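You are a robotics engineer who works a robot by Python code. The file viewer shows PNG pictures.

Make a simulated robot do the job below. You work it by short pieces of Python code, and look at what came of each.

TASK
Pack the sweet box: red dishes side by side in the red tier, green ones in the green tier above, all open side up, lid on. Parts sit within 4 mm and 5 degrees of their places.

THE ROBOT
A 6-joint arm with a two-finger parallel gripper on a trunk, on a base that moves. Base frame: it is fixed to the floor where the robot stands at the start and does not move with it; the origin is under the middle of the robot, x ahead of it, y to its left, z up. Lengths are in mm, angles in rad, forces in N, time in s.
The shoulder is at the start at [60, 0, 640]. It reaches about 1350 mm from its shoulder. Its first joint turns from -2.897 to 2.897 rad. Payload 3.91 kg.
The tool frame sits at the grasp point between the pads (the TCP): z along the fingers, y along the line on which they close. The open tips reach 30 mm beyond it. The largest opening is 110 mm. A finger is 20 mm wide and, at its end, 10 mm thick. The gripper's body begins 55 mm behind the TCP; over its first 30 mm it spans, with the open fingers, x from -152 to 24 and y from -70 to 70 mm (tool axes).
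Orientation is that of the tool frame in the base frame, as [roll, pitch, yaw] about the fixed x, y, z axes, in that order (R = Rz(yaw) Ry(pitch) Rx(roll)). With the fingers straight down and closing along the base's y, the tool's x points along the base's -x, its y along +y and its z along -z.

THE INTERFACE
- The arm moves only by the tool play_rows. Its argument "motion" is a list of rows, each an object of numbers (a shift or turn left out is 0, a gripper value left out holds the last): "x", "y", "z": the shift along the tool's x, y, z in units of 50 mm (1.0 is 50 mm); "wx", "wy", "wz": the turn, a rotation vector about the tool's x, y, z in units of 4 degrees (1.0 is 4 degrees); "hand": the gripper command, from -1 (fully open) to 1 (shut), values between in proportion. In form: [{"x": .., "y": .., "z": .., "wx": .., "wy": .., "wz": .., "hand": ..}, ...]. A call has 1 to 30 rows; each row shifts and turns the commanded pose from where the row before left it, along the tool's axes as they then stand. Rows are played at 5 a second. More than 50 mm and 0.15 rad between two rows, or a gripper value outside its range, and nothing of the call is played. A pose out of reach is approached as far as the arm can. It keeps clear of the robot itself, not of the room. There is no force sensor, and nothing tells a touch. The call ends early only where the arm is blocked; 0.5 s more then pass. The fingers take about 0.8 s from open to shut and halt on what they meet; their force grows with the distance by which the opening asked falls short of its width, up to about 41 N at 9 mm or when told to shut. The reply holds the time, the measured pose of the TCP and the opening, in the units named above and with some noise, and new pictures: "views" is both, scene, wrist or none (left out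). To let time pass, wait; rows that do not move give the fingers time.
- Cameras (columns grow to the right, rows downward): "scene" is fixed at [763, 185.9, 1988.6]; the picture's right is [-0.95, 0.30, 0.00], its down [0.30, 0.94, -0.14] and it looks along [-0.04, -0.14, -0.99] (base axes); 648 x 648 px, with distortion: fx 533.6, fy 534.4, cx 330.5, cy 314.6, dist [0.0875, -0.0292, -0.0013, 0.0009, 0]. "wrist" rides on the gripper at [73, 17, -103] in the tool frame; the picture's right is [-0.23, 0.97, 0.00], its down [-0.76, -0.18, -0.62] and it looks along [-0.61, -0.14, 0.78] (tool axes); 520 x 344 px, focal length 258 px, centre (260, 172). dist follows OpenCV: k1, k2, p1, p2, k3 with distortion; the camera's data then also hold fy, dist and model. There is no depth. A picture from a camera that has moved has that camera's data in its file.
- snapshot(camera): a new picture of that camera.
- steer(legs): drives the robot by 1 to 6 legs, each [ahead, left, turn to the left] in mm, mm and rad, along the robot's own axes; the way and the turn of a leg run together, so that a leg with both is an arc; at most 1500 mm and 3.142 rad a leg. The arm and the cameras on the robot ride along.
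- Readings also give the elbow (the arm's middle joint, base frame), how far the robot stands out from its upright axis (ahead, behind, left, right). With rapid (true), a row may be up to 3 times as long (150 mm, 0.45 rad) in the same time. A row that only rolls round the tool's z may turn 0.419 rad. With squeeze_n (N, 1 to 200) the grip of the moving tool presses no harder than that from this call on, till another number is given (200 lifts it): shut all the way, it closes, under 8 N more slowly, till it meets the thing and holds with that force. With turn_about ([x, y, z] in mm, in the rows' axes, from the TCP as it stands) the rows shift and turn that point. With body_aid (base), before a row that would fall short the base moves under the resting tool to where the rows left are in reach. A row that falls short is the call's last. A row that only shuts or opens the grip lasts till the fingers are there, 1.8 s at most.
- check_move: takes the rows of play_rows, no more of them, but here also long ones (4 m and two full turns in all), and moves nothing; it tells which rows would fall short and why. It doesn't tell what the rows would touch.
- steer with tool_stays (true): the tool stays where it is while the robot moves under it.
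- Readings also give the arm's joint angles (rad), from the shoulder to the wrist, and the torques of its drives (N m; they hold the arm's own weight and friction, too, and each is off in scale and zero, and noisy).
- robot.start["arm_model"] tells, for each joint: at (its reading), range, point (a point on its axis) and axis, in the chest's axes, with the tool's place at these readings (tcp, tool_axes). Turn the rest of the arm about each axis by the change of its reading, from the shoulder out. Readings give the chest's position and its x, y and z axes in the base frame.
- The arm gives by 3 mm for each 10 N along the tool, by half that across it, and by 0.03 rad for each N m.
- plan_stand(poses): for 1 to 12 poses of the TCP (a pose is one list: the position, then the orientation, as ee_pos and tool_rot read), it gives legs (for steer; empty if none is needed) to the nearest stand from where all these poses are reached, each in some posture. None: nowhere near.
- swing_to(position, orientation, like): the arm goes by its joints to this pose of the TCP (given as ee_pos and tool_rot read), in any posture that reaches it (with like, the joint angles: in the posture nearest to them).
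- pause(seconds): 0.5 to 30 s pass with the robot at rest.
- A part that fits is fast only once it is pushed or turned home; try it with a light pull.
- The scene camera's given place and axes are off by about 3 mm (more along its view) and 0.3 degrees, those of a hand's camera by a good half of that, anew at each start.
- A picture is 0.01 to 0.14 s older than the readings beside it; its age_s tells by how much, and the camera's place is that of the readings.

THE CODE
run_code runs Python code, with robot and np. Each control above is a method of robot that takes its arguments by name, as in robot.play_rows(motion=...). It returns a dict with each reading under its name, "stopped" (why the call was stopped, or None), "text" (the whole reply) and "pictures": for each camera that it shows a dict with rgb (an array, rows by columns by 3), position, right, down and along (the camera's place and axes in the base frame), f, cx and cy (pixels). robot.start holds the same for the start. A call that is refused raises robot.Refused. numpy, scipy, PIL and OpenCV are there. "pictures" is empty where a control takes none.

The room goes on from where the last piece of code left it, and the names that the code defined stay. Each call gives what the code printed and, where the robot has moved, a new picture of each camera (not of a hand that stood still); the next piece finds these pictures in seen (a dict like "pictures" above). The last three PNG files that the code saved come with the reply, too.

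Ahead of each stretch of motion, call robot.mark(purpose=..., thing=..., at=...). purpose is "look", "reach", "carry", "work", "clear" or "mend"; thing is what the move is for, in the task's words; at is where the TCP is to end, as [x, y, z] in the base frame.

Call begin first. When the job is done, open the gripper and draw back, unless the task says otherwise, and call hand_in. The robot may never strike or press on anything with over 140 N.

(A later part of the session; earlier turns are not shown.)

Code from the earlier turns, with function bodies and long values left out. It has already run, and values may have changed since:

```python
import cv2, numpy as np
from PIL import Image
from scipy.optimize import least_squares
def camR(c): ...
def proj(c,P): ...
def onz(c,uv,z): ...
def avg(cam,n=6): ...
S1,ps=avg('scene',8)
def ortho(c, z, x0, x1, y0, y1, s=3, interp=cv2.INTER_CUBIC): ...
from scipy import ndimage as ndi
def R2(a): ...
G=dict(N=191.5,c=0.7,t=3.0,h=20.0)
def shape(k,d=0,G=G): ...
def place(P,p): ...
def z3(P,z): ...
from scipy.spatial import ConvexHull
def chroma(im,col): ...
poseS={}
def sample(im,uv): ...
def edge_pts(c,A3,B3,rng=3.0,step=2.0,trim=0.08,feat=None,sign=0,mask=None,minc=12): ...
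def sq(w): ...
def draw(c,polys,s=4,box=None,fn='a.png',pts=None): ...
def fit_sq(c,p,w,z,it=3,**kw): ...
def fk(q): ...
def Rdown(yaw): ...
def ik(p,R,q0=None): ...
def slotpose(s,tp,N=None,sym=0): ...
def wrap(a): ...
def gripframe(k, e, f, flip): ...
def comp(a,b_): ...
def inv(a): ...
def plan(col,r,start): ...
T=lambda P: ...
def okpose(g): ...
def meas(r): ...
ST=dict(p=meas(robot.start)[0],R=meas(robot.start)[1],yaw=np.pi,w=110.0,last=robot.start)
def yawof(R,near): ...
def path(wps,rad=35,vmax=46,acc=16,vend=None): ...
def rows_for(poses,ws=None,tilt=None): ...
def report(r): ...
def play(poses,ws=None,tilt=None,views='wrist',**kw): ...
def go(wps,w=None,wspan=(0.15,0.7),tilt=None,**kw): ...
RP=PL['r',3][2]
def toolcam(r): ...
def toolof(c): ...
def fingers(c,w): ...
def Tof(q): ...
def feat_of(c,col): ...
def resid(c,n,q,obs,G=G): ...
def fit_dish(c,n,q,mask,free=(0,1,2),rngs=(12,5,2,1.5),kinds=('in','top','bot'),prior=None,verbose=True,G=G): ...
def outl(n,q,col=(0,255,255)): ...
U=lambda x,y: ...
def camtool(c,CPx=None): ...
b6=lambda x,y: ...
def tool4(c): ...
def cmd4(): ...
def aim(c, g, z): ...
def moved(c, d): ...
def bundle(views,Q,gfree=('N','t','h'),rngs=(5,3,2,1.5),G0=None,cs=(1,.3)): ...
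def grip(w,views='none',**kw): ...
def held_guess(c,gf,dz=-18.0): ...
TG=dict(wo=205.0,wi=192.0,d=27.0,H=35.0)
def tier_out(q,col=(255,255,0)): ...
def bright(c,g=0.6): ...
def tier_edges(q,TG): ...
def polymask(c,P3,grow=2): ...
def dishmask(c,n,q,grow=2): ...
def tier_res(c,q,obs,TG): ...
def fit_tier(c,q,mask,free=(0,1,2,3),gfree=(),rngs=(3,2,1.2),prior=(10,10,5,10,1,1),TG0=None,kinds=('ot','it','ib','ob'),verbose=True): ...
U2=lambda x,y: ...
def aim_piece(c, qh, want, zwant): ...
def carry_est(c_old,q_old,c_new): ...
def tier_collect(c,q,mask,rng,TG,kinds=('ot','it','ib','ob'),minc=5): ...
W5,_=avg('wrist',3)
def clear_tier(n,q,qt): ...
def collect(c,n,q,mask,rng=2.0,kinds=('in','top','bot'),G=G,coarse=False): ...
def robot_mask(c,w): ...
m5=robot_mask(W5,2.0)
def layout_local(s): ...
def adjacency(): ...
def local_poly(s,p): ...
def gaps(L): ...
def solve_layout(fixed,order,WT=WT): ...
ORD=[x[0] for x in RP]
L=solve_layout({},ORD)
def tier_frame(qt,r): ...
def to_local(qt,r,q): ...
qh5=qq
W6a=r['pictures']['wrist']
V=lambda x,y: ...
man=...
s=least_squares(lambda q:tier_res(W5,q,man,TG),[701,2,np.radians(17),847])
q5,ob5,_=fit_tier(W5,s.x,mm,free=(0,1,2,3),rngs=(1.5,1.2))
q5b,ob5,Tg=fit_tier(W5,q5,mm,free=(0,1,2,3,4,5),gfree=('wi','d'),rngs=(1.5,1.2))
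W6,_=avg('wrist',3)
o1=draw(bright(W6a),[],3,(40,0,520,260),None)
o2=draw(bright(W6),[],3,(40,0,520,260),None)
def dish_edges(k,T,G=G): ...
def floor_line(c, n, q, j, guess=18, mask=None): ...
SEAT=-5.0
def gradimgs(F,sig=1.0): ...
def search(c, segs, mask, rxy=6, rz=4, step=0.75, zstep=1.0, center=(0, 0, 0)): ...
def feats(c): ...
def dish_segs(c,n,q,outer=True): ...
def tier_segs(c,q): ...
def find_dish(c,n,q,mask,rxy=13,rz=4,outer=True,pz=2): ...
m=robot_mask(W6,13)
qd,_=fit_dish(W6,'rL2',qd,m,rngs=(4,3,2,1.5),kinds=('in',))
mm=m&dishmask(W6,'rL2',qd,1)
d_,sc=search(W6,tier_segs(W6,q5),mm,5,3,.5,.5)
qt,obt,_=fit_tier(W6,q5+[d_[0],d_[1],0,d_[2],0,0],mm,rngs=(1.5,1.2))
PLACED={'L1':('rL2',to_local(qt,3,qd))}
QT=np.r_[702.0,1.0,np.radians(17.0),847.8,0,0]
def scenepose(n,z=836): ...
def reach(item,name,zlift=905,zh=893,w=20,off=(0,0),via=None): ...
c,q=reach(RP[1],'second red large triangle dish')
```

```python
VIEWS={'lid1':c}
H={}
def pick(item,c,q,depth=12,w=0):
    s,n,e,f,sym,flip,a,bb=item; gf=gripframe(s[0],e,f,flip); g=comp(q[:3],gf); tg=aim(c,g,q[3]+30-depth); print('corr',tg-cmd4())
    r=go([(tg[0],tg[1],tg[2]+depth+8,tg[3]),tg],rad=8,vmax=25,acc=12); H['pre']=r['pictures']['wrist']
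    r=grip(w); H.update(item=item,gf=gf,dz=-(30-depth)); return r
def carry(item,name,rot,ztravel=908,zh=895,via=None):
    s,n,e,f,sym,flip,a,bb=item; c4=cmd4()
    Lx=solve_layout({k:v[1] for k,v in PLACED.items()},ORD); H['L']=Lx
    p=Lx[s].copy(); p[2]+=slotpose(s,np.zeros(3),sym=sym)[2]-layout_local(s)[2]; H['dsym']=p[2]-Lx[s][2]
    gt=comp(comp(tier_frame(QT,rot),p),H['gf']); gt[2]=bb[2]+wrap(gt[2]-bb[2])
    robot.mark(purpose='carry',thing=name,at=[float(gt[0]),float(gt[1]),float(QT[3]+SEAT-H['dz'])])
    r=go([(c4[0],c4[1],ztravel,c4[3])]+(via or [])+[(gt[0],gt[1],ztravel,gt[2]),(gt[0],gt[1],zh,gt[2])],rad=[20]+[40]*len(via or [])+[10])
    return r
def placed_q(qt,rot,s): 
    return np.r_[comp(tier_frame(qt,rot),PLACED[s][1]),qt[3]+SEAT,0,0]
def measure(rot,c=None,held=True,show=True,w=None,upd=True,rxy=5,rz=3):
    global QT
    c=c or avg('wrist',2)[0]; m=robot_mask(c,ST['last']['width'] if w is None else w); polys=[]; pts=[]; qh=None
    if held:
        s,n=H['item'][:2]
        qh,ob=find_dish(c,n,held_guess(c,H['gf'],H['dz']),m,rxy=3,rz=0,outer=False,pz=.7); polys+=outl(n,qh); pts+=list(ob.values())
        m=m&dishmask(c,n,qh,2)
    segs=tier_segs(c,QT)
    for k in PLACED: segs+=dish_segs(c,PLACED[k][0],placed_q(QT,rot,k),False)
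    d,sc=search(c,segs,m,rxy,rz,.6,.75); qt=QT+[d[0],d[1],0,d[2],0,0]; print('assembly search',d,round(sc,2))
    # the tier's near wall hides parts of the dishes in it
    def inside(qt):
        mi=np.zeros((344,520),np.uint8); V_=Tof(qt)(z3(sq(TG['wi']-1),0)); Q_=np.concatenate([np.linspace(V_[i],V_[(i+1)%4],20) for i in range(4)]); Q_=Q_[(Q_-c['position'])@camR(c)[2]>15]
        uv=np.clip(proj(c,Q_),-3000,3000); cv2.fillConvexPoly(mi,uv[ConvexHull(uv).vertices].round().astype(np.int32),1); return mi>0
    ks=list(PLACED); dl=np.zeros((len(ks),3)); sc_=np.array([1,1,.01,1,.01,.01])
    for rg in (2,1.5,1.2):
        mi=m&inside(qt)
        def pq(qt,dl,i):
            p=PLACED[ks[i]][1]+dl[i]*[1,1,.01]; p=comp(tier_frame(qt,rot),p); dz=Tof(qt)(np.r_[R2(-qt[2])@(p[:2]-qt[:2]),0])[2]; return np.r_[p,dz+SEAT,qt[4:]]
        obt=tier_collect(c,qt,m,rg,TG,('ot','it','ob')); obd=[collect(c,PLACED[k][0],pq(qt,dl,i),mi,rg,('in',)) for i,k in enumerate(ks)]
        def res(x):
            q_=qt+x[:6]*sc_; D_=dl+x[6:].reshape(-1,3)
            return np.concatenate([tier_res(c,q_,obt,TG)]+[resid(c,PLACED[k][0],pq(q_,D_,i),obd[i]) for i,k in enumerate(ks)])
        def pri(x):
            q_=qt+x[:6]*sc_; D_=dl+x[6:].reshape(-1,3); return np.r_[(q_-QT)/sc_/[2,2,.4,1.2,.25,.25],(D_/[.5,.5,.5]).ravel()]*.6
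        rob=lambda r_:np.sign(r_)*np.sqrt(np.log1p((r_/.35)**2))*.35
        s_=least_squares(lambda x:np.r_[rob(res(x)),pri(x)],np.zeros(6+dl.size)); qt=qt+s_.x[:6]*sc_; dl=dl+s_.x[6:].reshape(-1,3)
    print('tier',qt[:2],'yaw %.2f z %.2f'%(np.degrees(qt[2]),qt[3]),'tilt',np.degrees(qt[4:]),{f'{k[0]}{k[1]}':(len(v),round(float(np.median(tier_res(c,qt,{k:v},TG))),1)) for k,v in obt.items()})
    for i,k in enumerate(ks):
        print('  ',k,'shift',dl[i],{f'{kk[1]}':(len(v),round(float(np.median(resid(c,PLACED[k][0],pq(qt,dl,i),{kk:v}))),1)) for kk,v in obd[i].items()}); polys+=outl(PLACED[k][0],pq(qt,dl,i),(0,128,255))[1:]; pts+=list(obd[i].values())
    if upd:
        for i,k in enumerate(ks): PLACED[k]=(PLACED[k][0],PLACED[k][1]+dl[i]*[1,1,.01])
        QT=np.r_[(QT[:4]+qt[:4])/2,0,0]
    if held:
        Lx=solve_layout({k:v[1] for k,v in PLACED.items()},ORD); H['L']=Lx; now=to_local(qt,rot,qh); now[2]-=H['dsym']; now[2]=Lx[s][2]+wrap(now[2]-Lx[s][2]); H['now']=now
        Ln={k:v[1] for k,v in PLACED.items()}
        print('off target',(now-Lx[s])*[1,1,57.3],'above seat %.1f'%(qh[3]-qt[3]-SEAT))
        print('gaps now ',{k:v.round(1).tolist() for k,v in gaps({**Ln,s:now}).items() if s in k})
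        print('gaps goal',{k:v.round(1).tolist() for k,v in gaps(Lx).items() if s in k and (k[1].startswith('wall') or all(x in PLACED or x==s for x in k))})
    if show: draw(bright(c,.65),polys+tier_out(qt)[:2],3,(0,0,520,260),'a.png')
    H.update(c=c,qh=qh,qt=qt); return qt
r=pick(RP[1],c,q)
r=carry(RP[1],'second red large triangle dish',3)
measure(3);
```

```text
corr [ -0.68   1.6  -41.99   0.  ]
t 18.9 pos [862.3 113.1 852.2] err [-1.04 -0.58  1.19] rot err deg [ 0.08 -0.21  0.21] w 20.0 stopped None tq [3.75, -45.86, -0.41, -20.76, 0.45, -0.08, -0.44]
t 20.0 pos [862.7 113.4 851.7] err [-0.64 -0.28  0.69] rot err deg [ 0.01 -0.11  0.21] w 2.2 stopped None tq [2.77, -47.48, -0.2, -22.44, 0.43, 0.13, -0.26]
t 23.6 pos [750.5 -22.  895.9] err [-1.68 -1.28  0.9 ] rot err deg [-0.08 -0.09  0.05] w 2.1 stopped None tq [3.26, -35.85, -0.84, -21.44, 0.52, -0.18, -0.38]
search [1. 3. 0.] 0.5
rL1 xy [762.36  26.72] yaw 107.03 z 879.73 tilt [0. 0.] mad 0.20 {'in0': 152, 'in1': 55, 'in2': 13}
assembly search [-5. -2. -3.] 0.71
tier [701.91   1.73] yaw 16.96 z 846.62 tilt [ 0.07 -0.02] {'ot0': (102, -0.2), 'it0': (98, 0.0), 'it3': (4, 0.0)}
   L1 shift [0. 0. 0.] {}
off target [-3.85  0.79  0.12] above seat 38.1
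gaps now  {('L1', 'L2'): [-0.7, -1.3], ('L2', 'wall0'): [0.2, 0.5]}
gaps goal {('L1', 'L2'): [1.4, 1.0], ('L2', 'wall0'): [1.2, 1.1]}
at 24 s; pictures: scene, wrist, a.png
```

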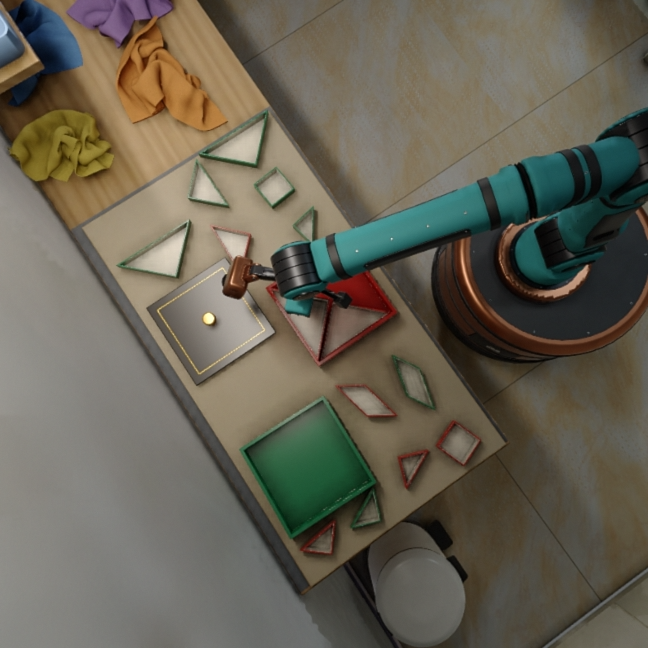

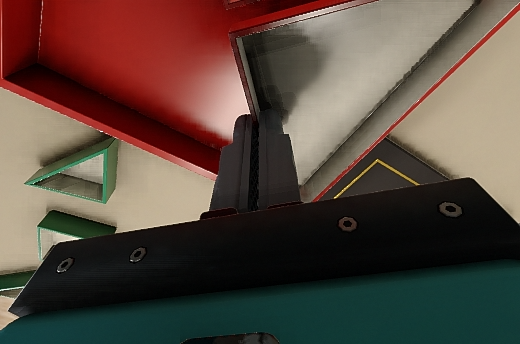

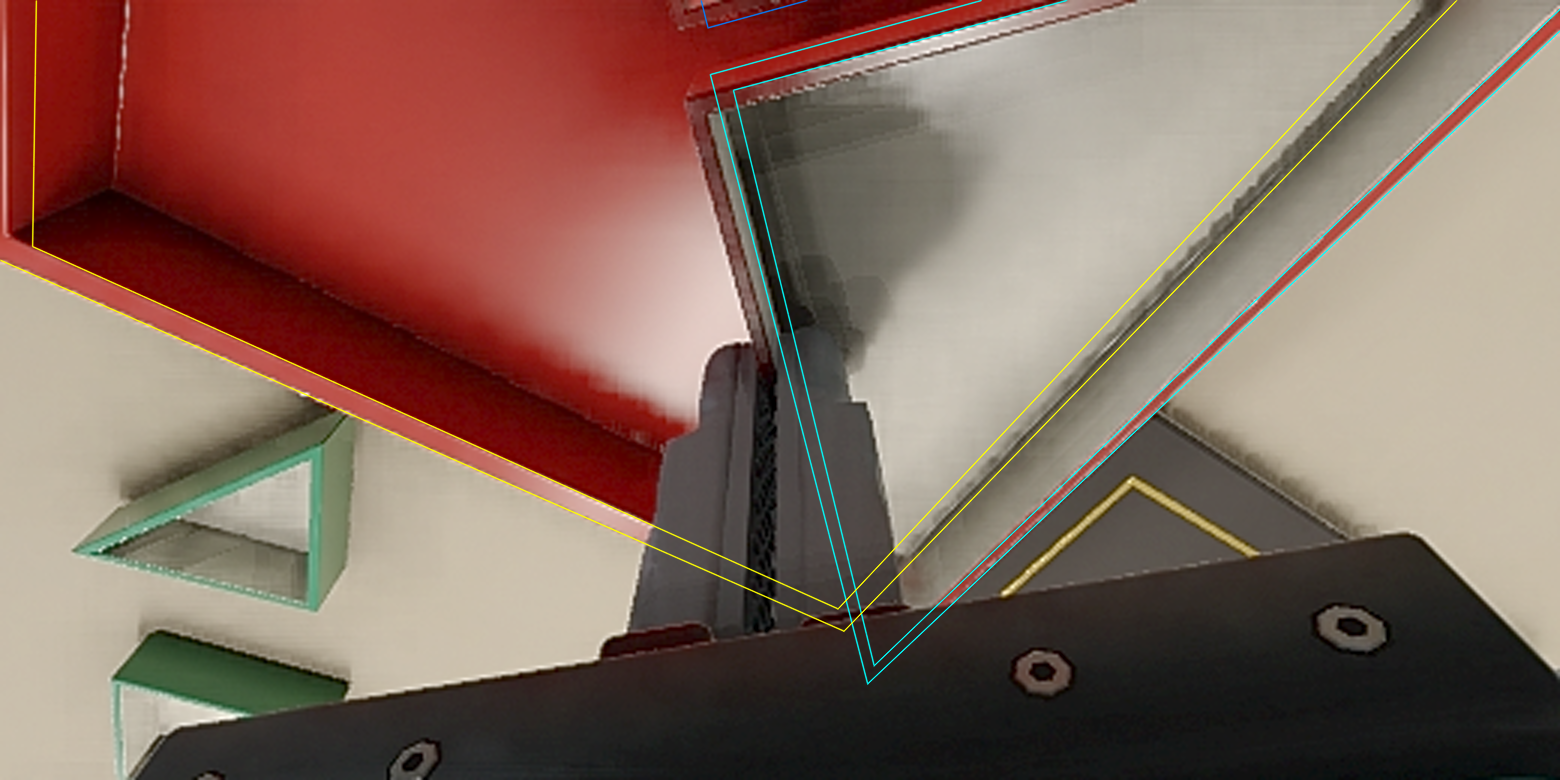

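```python
c=H['c']; print(tool4(c),cmd4())
draw(bright(c,.65),[],8,(200,0,400,140),'a.png'); draw(bright(c,.65),[],6,(0,0,260,200),'b.png');
```

```text
[750.46 -20.26 897.92   2.65] [752.18 -20.72 895.     2.65]
at 24 s; pictures: a.png, b.png
```

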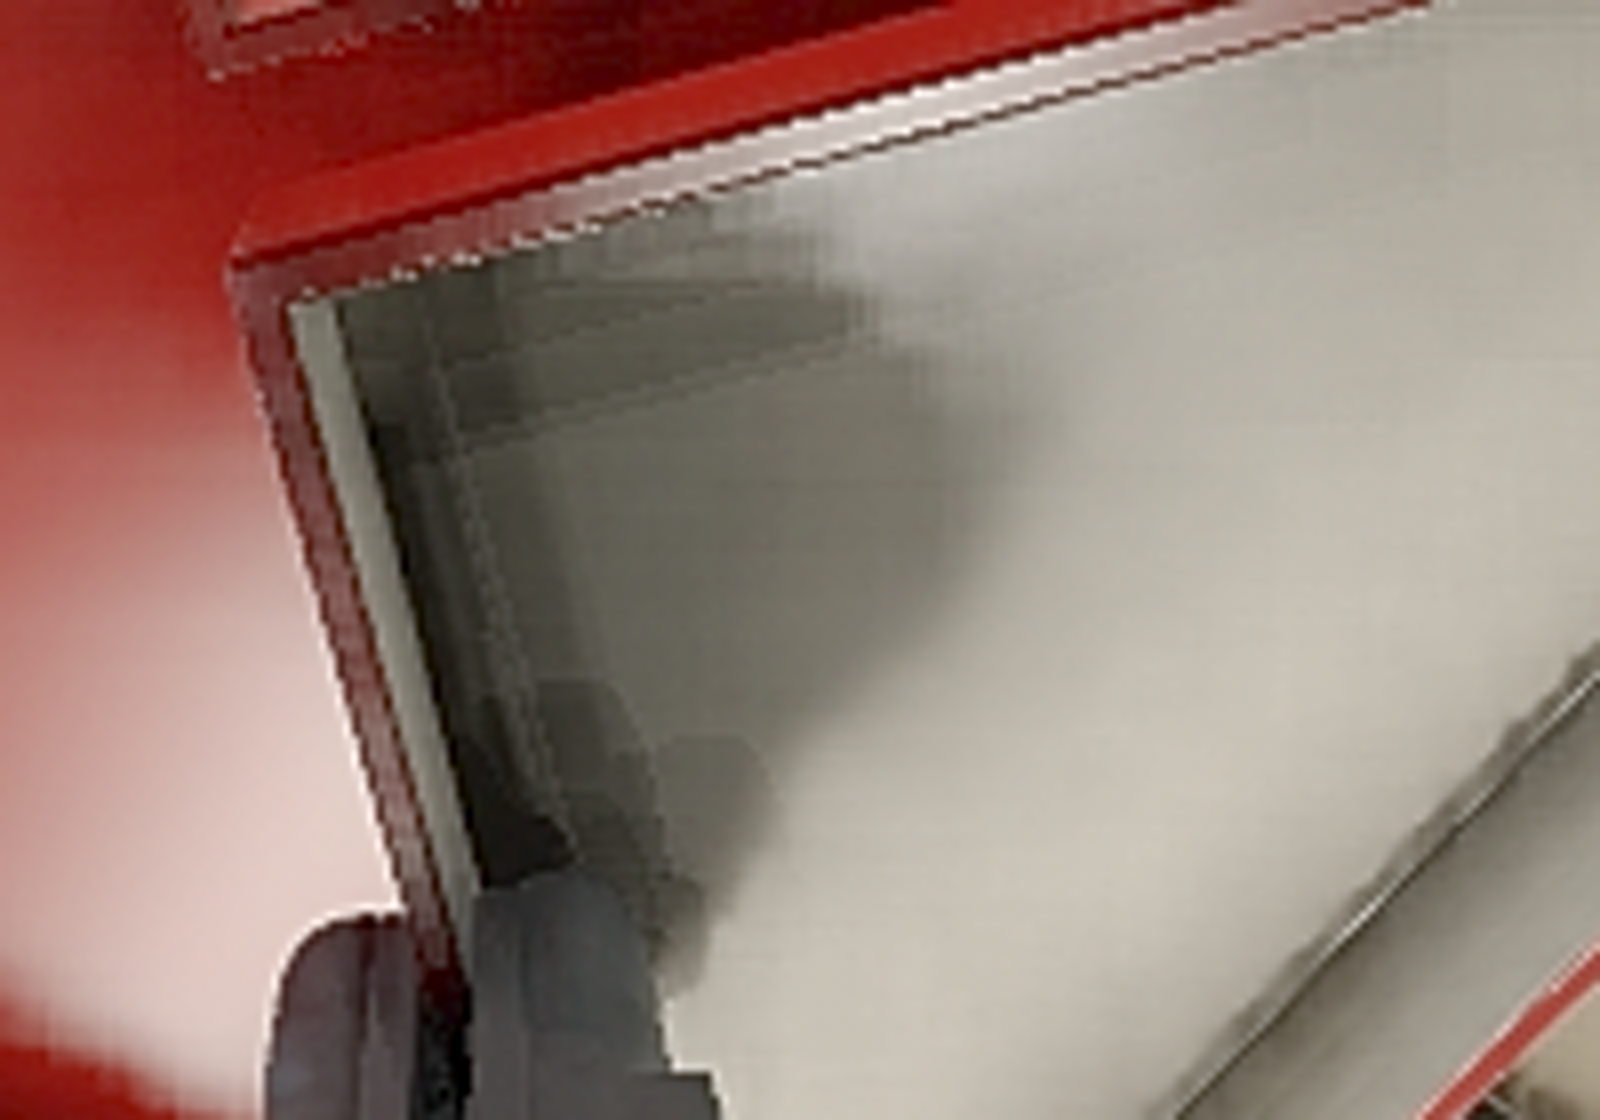

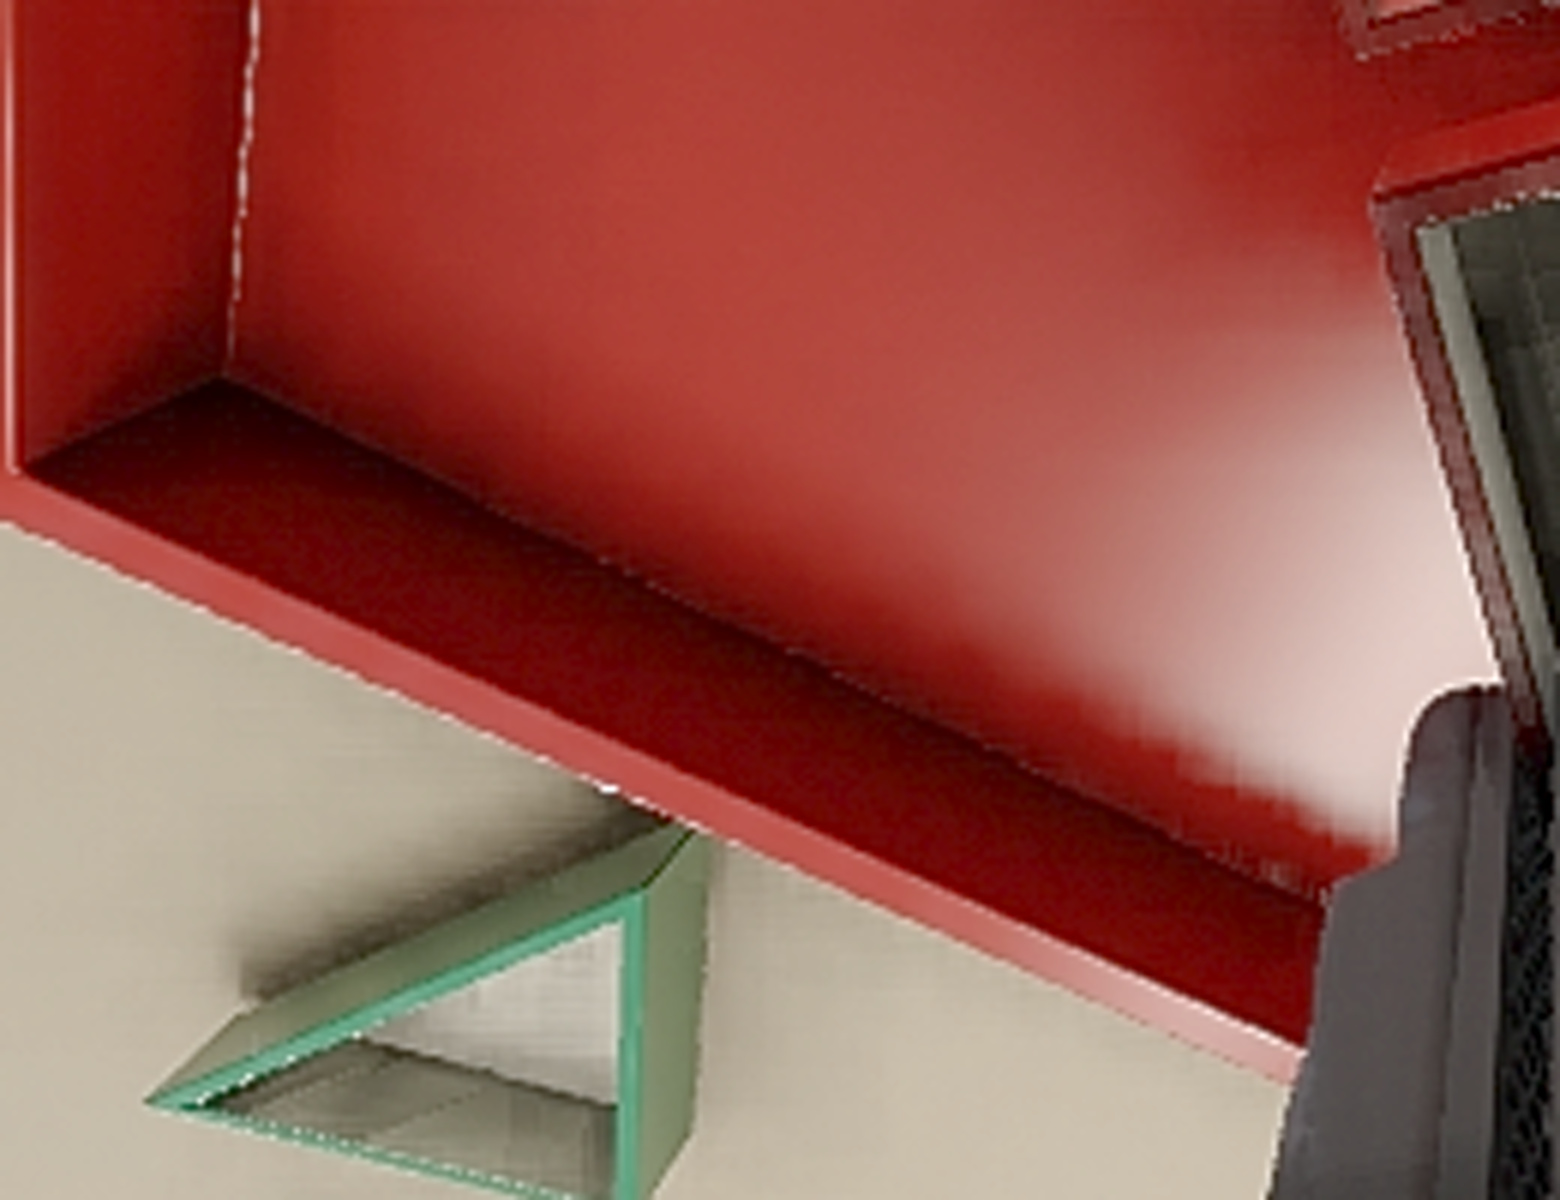

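```python
def Z(s,x0,y0): return lambda x,y:np.array([(x+.5)/s-.5+x0,(y+.5)/s-.5+y0])
a8=Z(8,200,0); b6=Z(6,0,0); f3=Z(3,0,0)
m=robot_mask(c,2.1)
man={('top',1):np.array([a8(228,268),a8(1240,0)]),('in',1):np.array([a8(290,305),a8(1430,3)]),('top',2):np.array([a8(228,268),a8(405,910)]),('in',2):np.array([a8(290,305),a8(445,905)]),('in',0):np.array([f3(1555,12),f3(950,592)])}
q0=held_guess(c,H['gf'],H['dz']); s_=least_squares(lambda q:resid(c,'rL1',q,man),q0); print(s_.x,s_.x-q0,s_.fun); qh=s_.x
man={('it',3):np.array([b6(14,0),b6(16,468)]),('it',0):np.array([b6(16,468),b6(1305,1048)]),('ot',0):np.array([b6(0,520),b6(1290,1082)]),('ib',3):np.array([b6(255,0),b6(226,376)]),('ib',0):np.array([b6(226,376),b6(1320,903)])}
s_=least_squares(lambda q:tier_res(c,q,man,TG),QT[:4]); print(s_.x,np.degrees(s_.x[2]),s_.fun); qt=s_.x
for z in (846,848,850):
    s_=least_squares(lambda q:tier_res(c,np.r_[q,z],man,TG),QT[:3]); qt_=np.r_[s_.x,z]; apex=onz(c,a8(205,80),z+SEAT)[0]; print(z,s_.x,s_.fun,'L1 apex seen',apex[:2],'expected',place(shape('L'),placed_q(qt_,3,'L1'))[2])
S2,_=avg('scene',4)
o=[ortho(x,848,570,850,-150,150,3) for x in (S1,S2)]; Image.fromarray(np.hstack(o)).save('b.png')
draw(bright(c,.65),outl('rL1',qh)+tier_out(qt)+outl('rL2',placed_q(qt,3,'L1')),3,(0,0,520,260),'a.png');
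```

```text
[762.2   22.16   1.87 881.45] [ 1.12 -0.44  0.    1.53] [-0.17 -0.55  0.3   0.45 -0.13  0.19 -0.26  0.3  -0.13  0.26]
[698.9    3.99   0.3  849.6 ] 17.095724344199947 [-0.16  0.03 -0.06  0.31  0.18 -0.22  0.01  0.17 -0.03 -0.23]
846 [697.58   0.68   0.3 ] [ 0.23  0.37  0.06  0.43  0.5   0.04 -0.45 -0.22 -0.51 -0.59] L1 apex seen [696.57   2.61] expected [696.58   2.49]
848 [698.31   2.52   0.3 ] [ 0.01  0.19 -0.    0.36  0.33 -0.1  -0.2  -0.01 -0.25 -0.39] L1 apex seen [696.55   2.93] expected [697.31   4.33]
850 [699.04   4.36   0.3 ] [-0.21 -0.   -0.07  0.3   0.15 -0.25  0.06  0.22  0.02 -0.19] L1 apex seen [696.53   3.25] expected [698.04   6.17]
at 24 s; pictures: b.png, a.png
```

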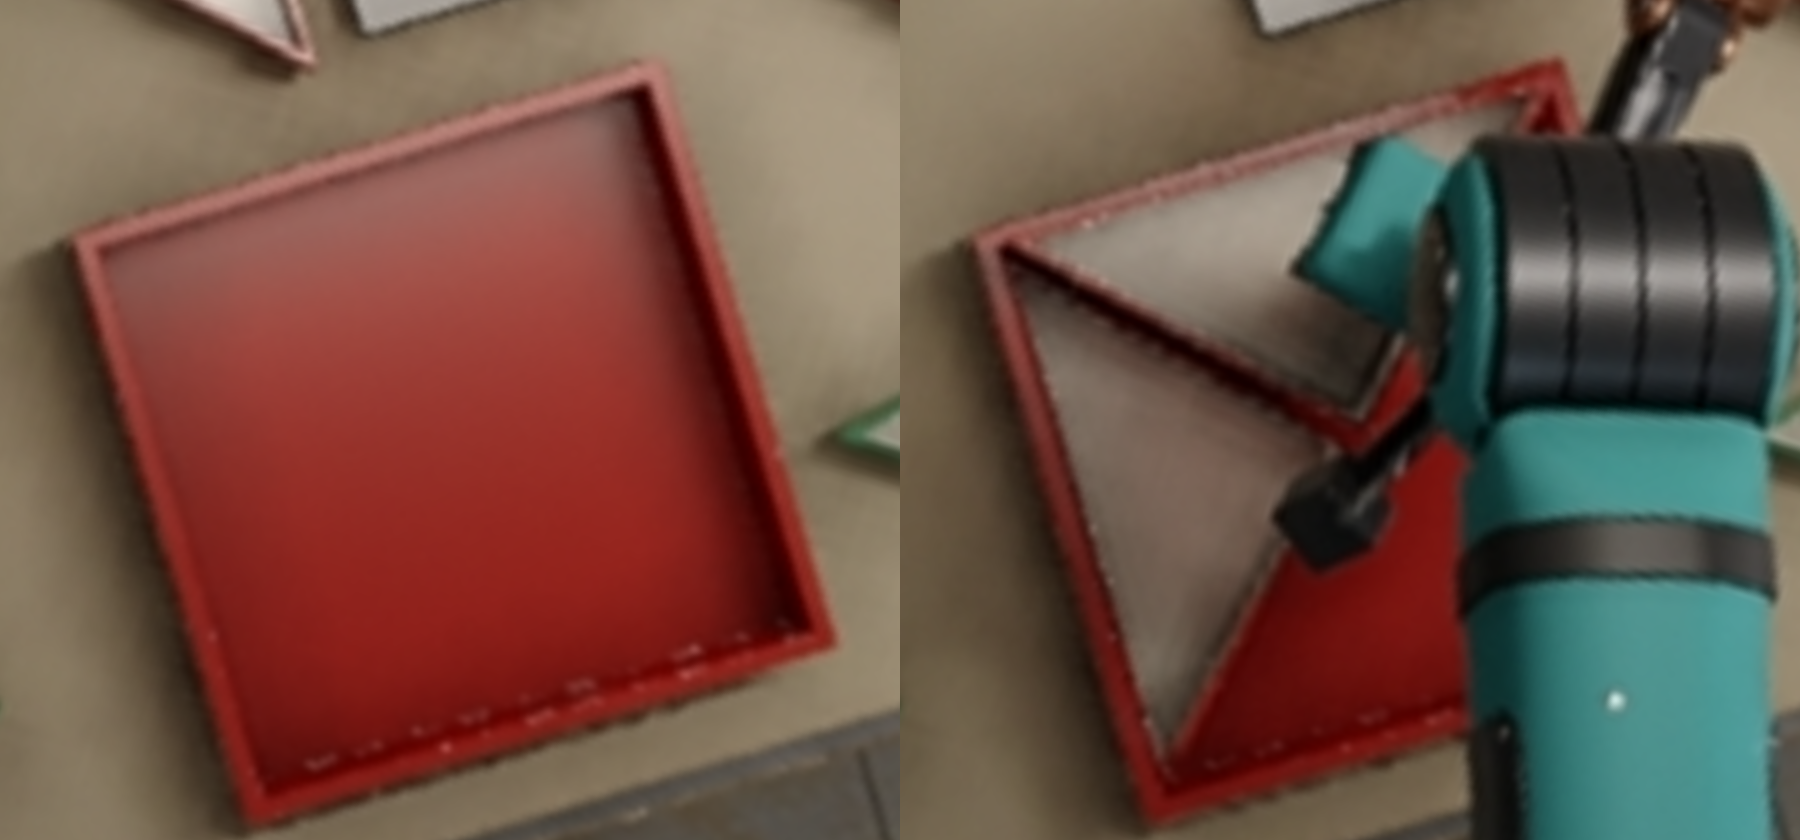

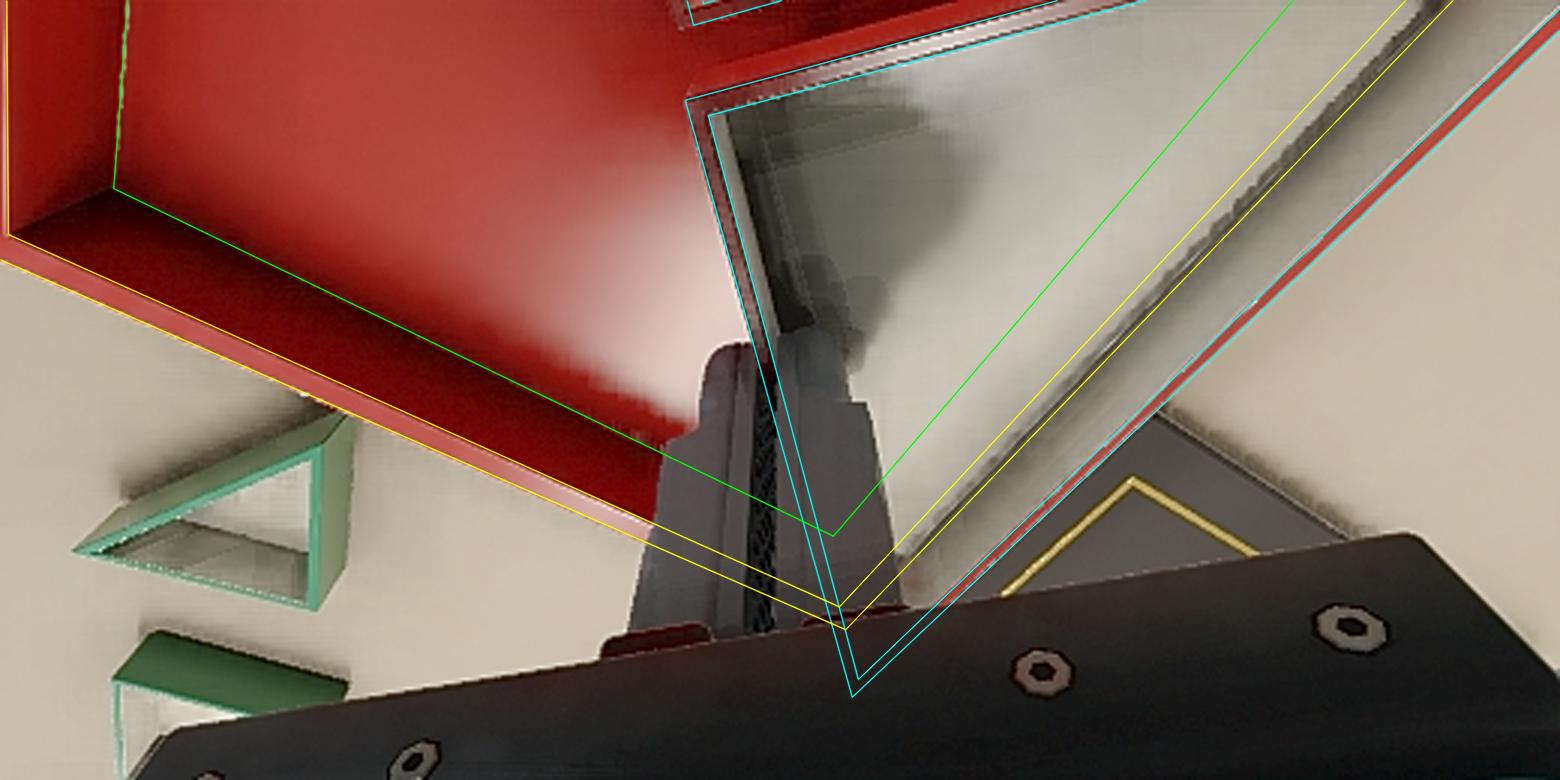

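```python
def rel_of(c,q): 
    t=tool4(c); return np.r_[comp(inv(t[[0,1,3]]),np.array(q[:3])),q[3]-t[2]]
def abs_of(c,rel):
    t=tool4(c); return np.r_[comp(t[[0,1,3]],rel[:3]),t[2]+rel[3],0,0]
qh=np.r_[qh[:3],qh[3]]; H['rel']=rel_of(c,qh); print('rel',H['rel'],inv(H['gf']))
qp,_=fit_dish(H['pre'],'rL1',held_guess(H['pre'],H['gf'],-17.5),robot_mask(H['pre'],20),free=(0,1,2,3),rngs=(4,2.5,1.5),kinds=('in','top')); print('pre rel',rel_of(H['pre'],qp))
qt=np.r_[697.8,1.2,np.radians(17.05),846.7,0,0]
Lx=solve_layout({k:v[1] for k,v in PLACED.items()},ORD); p=Lx['L2']+[3.4,-1.5,0]
want=comp(tier_frame(qt,3),p); tg=aim_piece(c,qh,want,848+SEAT+4.5); print(tg-cmd4())
r=go([(tg[0],tg[1],890,tg[3]),tg],rad=3,vmax=16,acc=8)
c=avg('wrist',2)[0]; qh=abs_of(c,H['rel'])
draw(bright(c,.65),outl('rL1',qh)+tier_out(qt)+outl('rL2',placed_q(qt,3,'L1')),3,(0,0,520,260),'a.png'); draw(bright(c,.65),[],4,(80,0,520,240),'b.png');
```

```text
rel [  9.59 -42.95  -0.79 -16.47] [ 10.79 -42.81  -0.79]
rL1 xy [905.04 104.18] yaw 16.85 z 835.70 tilt [0. 0.] mad 0.36 {'in0': 92, 'top0': 71, 'in1': 70, 'top1': 56, 'in2': 85, 'top2': 24}
pre rel [ 10.36 -42.44  -0.78 -17.36]
[ -4.02  -3.48 -33.95   0.  ]
t 24.9 pos [747.1 -24.9 862.8] err [-1.06 -0.7   1.75] rot err deg [-0.02 -0.12 -0.12] w 2.1 stopped None tq [3.03, -35.03, 0.14, -21.38, 0.53, -0.26, -0.45]
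at 25 s; pictures: scene, wrist, a.png, b.png
```

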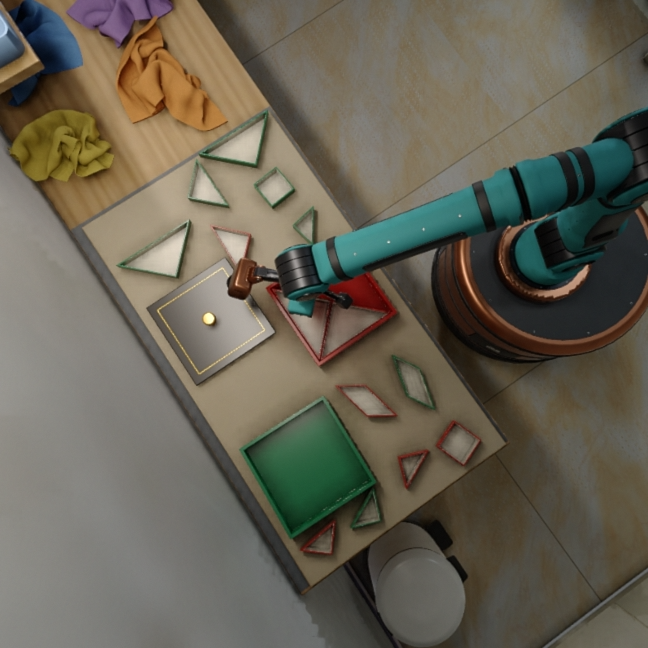

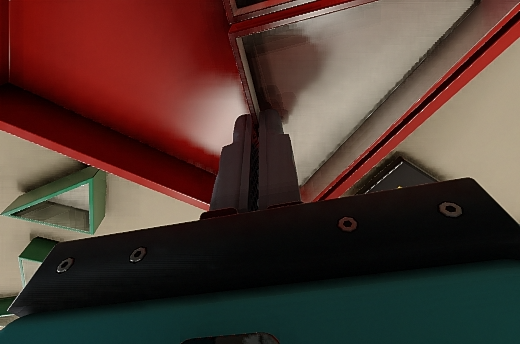

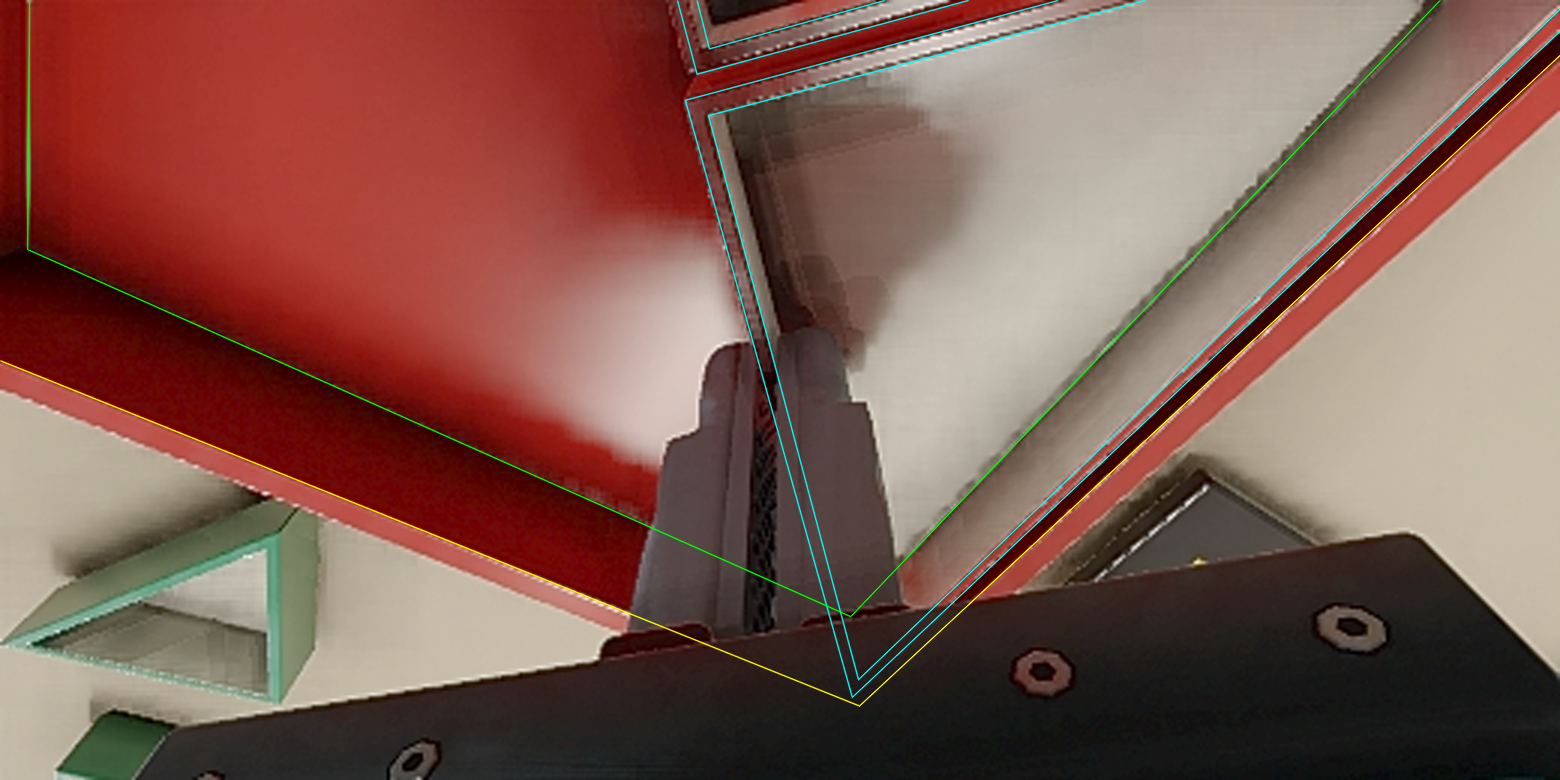

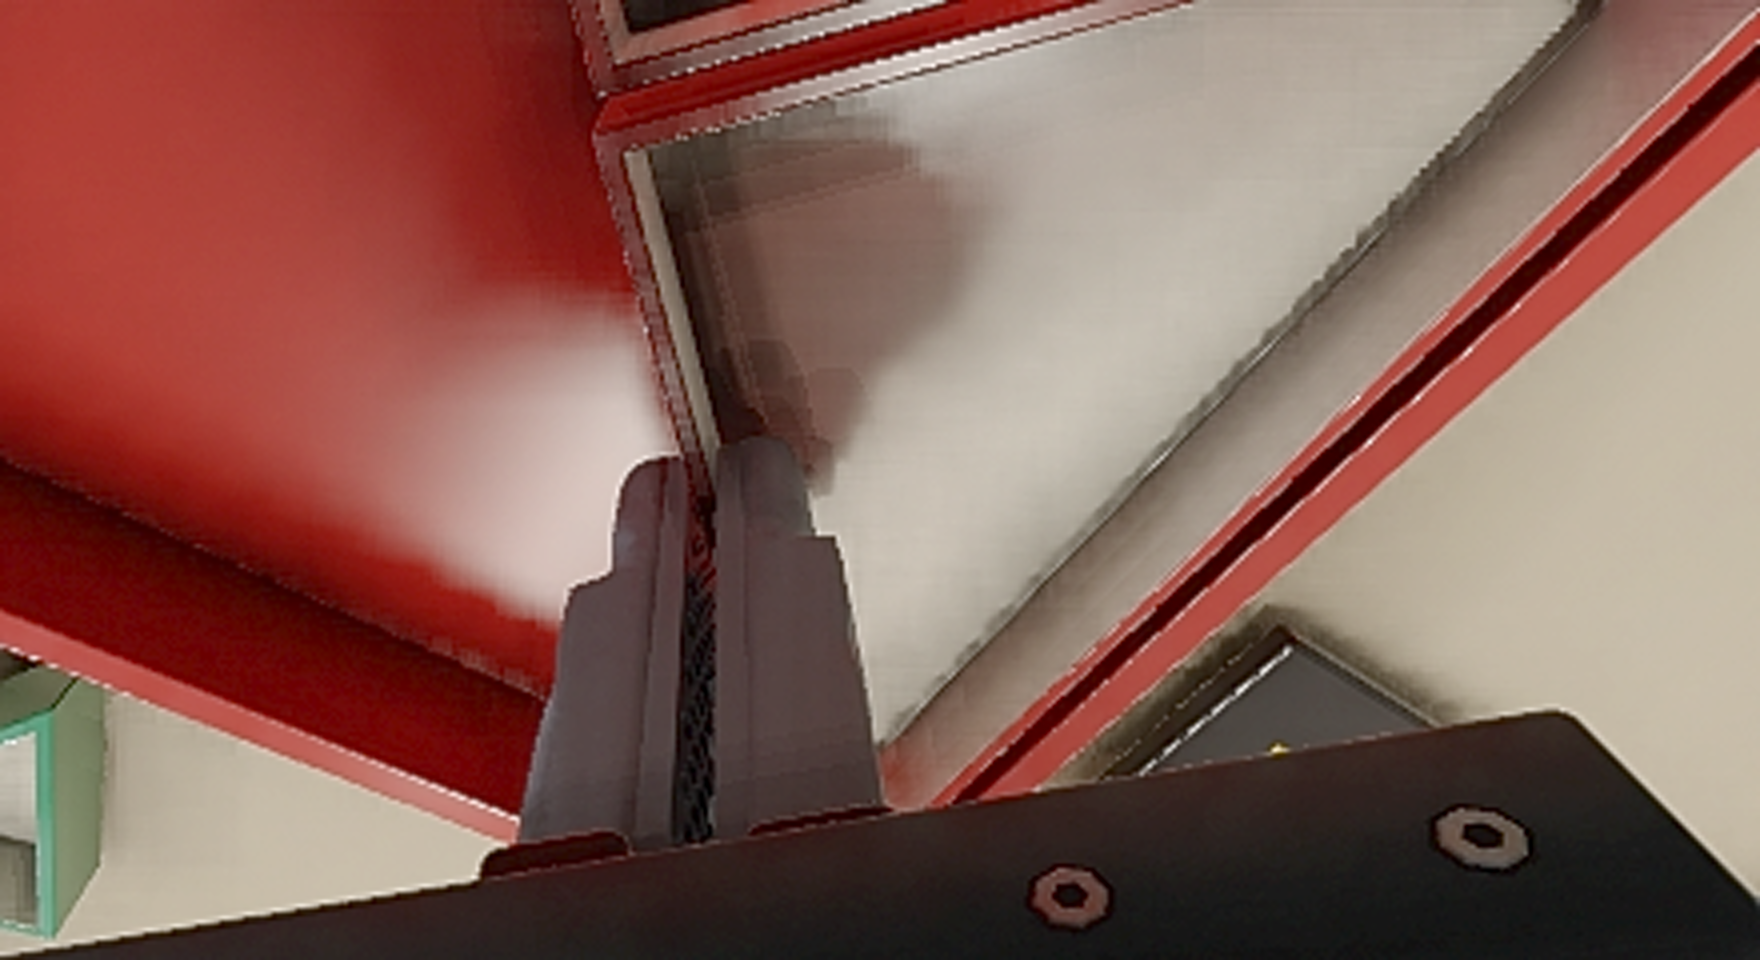

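```python
def draw(c,polys,s=4,box=None,fn='a.png',pts=None):
    im=c['rgb']; Hh,W=im.shape[:2]; x0,y0,x1,y1=box or (0,0,W,Hh)
    o=cv2.resize(im[y0:y1,x0:x1],None,fx=s,fy=s,interpolation=cv2.INTER_CUBIC).copy()
    for P,col in polys:
        P=np.array(P); Q_=np.concatenate([np.linspace(P[i],P[(i+1)%len(P)],25) for i in range(len(P))]); ok=((Q_-c['position'])@camR(c)[2])>25
        uv=((np.clip(proj(c,Q_),-2000,2000)-[x0,y0]+.5)*s-.5)
        for i in range(len(uv)-1):
            if ok[i] and ok[i+1]: cv2.line(o,tuple((uv[i]*16).round().astype(int).tolist()),tuple((uv[i+1]*16).round().astype(int).tolist()),col,1,cv2.LINE_AA,4)
    if pts is not None:
        for u in (pts-[x0,y0]+.5)*s-.5: cv2.circle(o,(int(u[0]*16),int(u[1]*16)),24,(255,255,0),-1,cv2.LINE_AA,4)
    if fn: Image.fromarray(o).save(fn)
    return o
def g7(c):
    d=dict(c); d['rgb']=255*(c['rgb']/255.)**.7; return d
def collect_in(c,n,q,mask,rng):
    # inner rim edges: coloured rim against cream inside; points where glare kills the colour are left out
    E=dish_edges(n[1],Tof(q)); ch=chroma(c['rgb'],n[0]); F=feat_of(g7(c),n[0]); obs={}
    for (kind,j),(A_,B_) in E.items():
        if kind!='in' or min((A_-c['position'])@camR(c)[2],(B_-c['position'])@camR(c)[2])<20: continue
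        uv,st=edge_pts(c,A_,B_,rng=rng,feat=F,sign=-1,mask=mask,minc=5,trim=0.05)
        if len(uv)<3: continue
        a,b_=proj(c,[A_,B_]); d=(b_-a)/np.linalg.norm(b_-a); nr=np.array([-d[1],d[0]])
        ok=sample(ch[...,None],uv+1.0*nr)[:,0]-sample(ch[...,None],uv-2.0*nr)[:,0]>0.12
        if ok.sum()>=3: obs[kind,j]=uv[ok]
    return obs
rob=lambda r_:np.sign(r_)*np.sqrt(np.log1p((r_/.35)**2))*.35
def refine_dish(c,n,q,m,rngs=(2.5,1.8,1.3),prior=(1,1,.5,.8)):
    q0=np.r_[q[:4],0,0]; q=q0.copy(); sc=np.array([1,1,.01,1])
    for rg in rngs:
        ob=collect_in(c,n,q,m,rg)
        s_=least_squares(lambda d:np.r_[rob(resid(c,n,q+np.r_[d*sc,0,0],ob)),.4*((q-q0)[:4]/sc+d)/prior],np.zeros(4)); q=q+np.r_[s_.x*sc,0,0]
    print(n,'refined by',(q-q0)[:4]*[1,1,57.3,1],{k[1]:(len(v),round(float(np.median(resid(c,n,q,{k:v}))),1)) for k,v in ob.items()})
    return q,ob
def tier_segs(c,q):
    S=[]; F=feats(c)
    for (kind,j),(A_,B_) in tier_edges(q,TG).items():
        d=B_-A_; outn=np.array([d[1],-d[0],0]); outn/=np.linalg.norm(outn); v=c['position']-(A_+B_)/2; ang=np.degrees(np.arcsin(v@outn/np.linalg.norm(v)))
        if kind=='ot' and ang<5: S.append((A_,B_,F[TG.get('col','r')],1,.1))
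        if kind in('it','ot'): S.append((A_,B_,F['rgb'],0,8))
    return S
EH=np.array([2.0,-0.9]); QT=np.r_[699.6,0.0,np.radians(17.03),847.5,0,0]
def qt_pred(c): return QT+np.r_[R2(tool4(c)[3])@EH,0,0,0,0]
def inside(c,qt):
    mi=np.zeros((344,520),np.uint8); V_=Tof(qt)(z3(sq(TG['wi']-1),0)); Q_=np.concatenate([np.linspace(V_[i],V_[(i+1)%4],20) for i in range(4)]); Q_=Q_[(Q_-c['position'])@camR(c)[2]>15]
    uv=np.clip(proj(c,Q_),-3000,3000); cv2.fillConvexPoly(mi,uv[ConvexHull(uv).vertices].round().astype(np.int32),1); return mi>0
def measure(rot,c=None,held=True,show=True,w=None,upd=True,rxy=3.6,rz=1.5,qt0=None,refine=True,prior=(1,1,.5,.8)):
    c=c or avg('wrist',2)[0]; m=robot_mask(c,ST['last']['width'] if w is None else w); polys=[]; pts=[]; qh=None
    if held:
        s,n=H['item'][:2]; qh=abs_of(c,H['rel'])
        if refine: qh,ob=refine_dish(c,n,qh,m,prior=prior); H['rel']=rel_of(c,qh)
        polys+=outl(n,qh); m=m&dishmask(c,n,qh,1)
    QP=qt_pred(c) if qt0 is None else np.array(qt0)
    segs=tier_segs(c,QP)
    for k in PLACED: segs+=dish_segs(c,PLACED[k][0],placed_q(QP,rot,k),False)
    d,sc=search(c,segs,m,rxy,rz,.6,.75); qt=QP+[d[0],d[1],0,d[2],0,0]; print('assembly search',d,round(sc,2))
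    ks=list(PLACED); dl=np.zeros((len(ks),3)); sc_=np.array([1,1,.01,1,.01,.01])
    def pq(qt,dl,i):
        p=PLACED[ks[i]][1]+dl[i]*[1,1,.01]; p=comp(tier_frame(qt,rot),p); dz=Tof(qt)(np.r_[R2(-qt[2])@(p[:2]-qt[:2]),0])[2]; return np.r_[p,dz+SEAT,qt[4:]]
    for rg in (2,1.5,1.2):
        mi=m&inside(c,qt); mf=mi.copy()
        for i,k in enumerate(ks): mf&=dishmask(c,PLACED[k][0],pq(qt,dl,i),2)
        obt=tier_collect(c,qt,m,rg,TG,('ot','it')); obt.update(tier_collect(c,qt,mf,rg,TG,('ib',)))
        obd=[collect_in(c,PLACED[k][0],pq(qt,dl,i),mi,rg+.5) for i,k in enumerate(ks)]
        def res(x):
            q_=qt+x[:6]*sc_; D_=dl+x[6:].reshape(-1,3)
            return np.concatenate([tier_res(c,q_,obt,TG)]+[resid(c,PLACED[k][0],pq(q_,D_,i),obd[i]) for i,k in enumerate(ks)])
        def pri(x):
            q_=qt+x[:6]*sc_; D_=dl+x[6:].reshape(-1,3); return np.r_[(q_-QP)/sc_/[4,4,.5,1.2,.25,.25],(D_/[.5,.5,.5]).ravel()]*.6
        s_=least_squares(lambda x:np.r_[rob(res(x)),pri(x)],np.zeros(6+dl.size)); qt=qt+s_.x[:6]*sc_; dl=dl+s_.x[6:].reshape(-1,3)
    print('tier',qt[:2],'yaw %.2f z %.2f'%(np.degrees(qt[2]),qt[3]),'tilt',np.degrees(qt[4:]),{f'{k[0]}{k[1]}':(len(v),round(float(np.median(tier_res(c,qt,{k:v},TG))),1)) for k,v in obt.items()})
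    for i,k in enumerate(ks):
        print('  ',k,'shift',dl[i],{kk[1]:(len(v),round(float(np.median(resid(c,PLACED[k][0],pq(qt,dl,i),{kk:v}))),1)) for kk,v in obd[i].items()}); polys+=outl(PLACED[k][0],pq(qt,dl,i),(0,128,255))[1:]
    if upd:
        for i,k in enumerate(ks): PLACED[k]=(PLACED[k][0],PLACED[k][1]+dl[i]*[1,1,.01])
    if held:
        Lx=solve_layout({k:v[1] for k,v in PLACED.items()},ORD); H['L']=Lx; now=to_local(qt,rot,qh); now[2]-=H['dsym']; now[2]=Lx[s][2]+wrap(now[2]-Lx[s][2]); H['now']=now
        Ln={k:v[1] for k,v in PLACED.items()}
        print('off target',(now-Lx[s])*[1,1,57.3],'above seat %.1f'%(qh[3]-qt[3]-SEAT))
        print('gaps now ',{k:v.round(1).tolist() for k,v in gaps({**Ln,s:now}).items() if s in k})
        print('gaps goal',{k:v.round(1).tolist() for k,v in gaps(Lx).items() if s in k and (k[1].startswith('wall') or all(x in PLACED or x==s for x in k))})
    if show: draw(bright(c,.65),polys+tier_out(qt)[:2],3,(0,0,520,260),'a.png')
    H.update(c=c,qh=qh,qt=qt); return qt
measure(3,c,upd=False);
```

```text
rL1 refined by [-0.11  0.04  0.06  0.23] {0: (146, -0.0), 1: (60, -0.0), 2: (24, -0.0)}
assembly search [-0.6   0.   -0.75] 0.77
tier [697.63   1.02] yaw 16.99 z 847.00 tilt [0.22 0.1 ] {'ot0': (105, -0.1), 'ot1': (136, -0.1), 'it0': (104, 0.1), 'it1': (149, 0.0), 'ib0': (98, 0.1), 'ib3': (97, 0.0)}
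   L1 shift [-0.17 -0.16 -0.05] {2: (15, -0.1)}
off target [ 2.97 -2.18  0.  ] above seat 5.4
gaps now  {('L1', 'L2'): [1.9, 1.6], ('L2', 'wall0'): [3.4, 3.3]}
gaps goal {('L1', 'L2'): [1.4, 1.0], ('L2', 'wall0'): [1.2, 1.1]}
at 25 s; pictures: a.png
```

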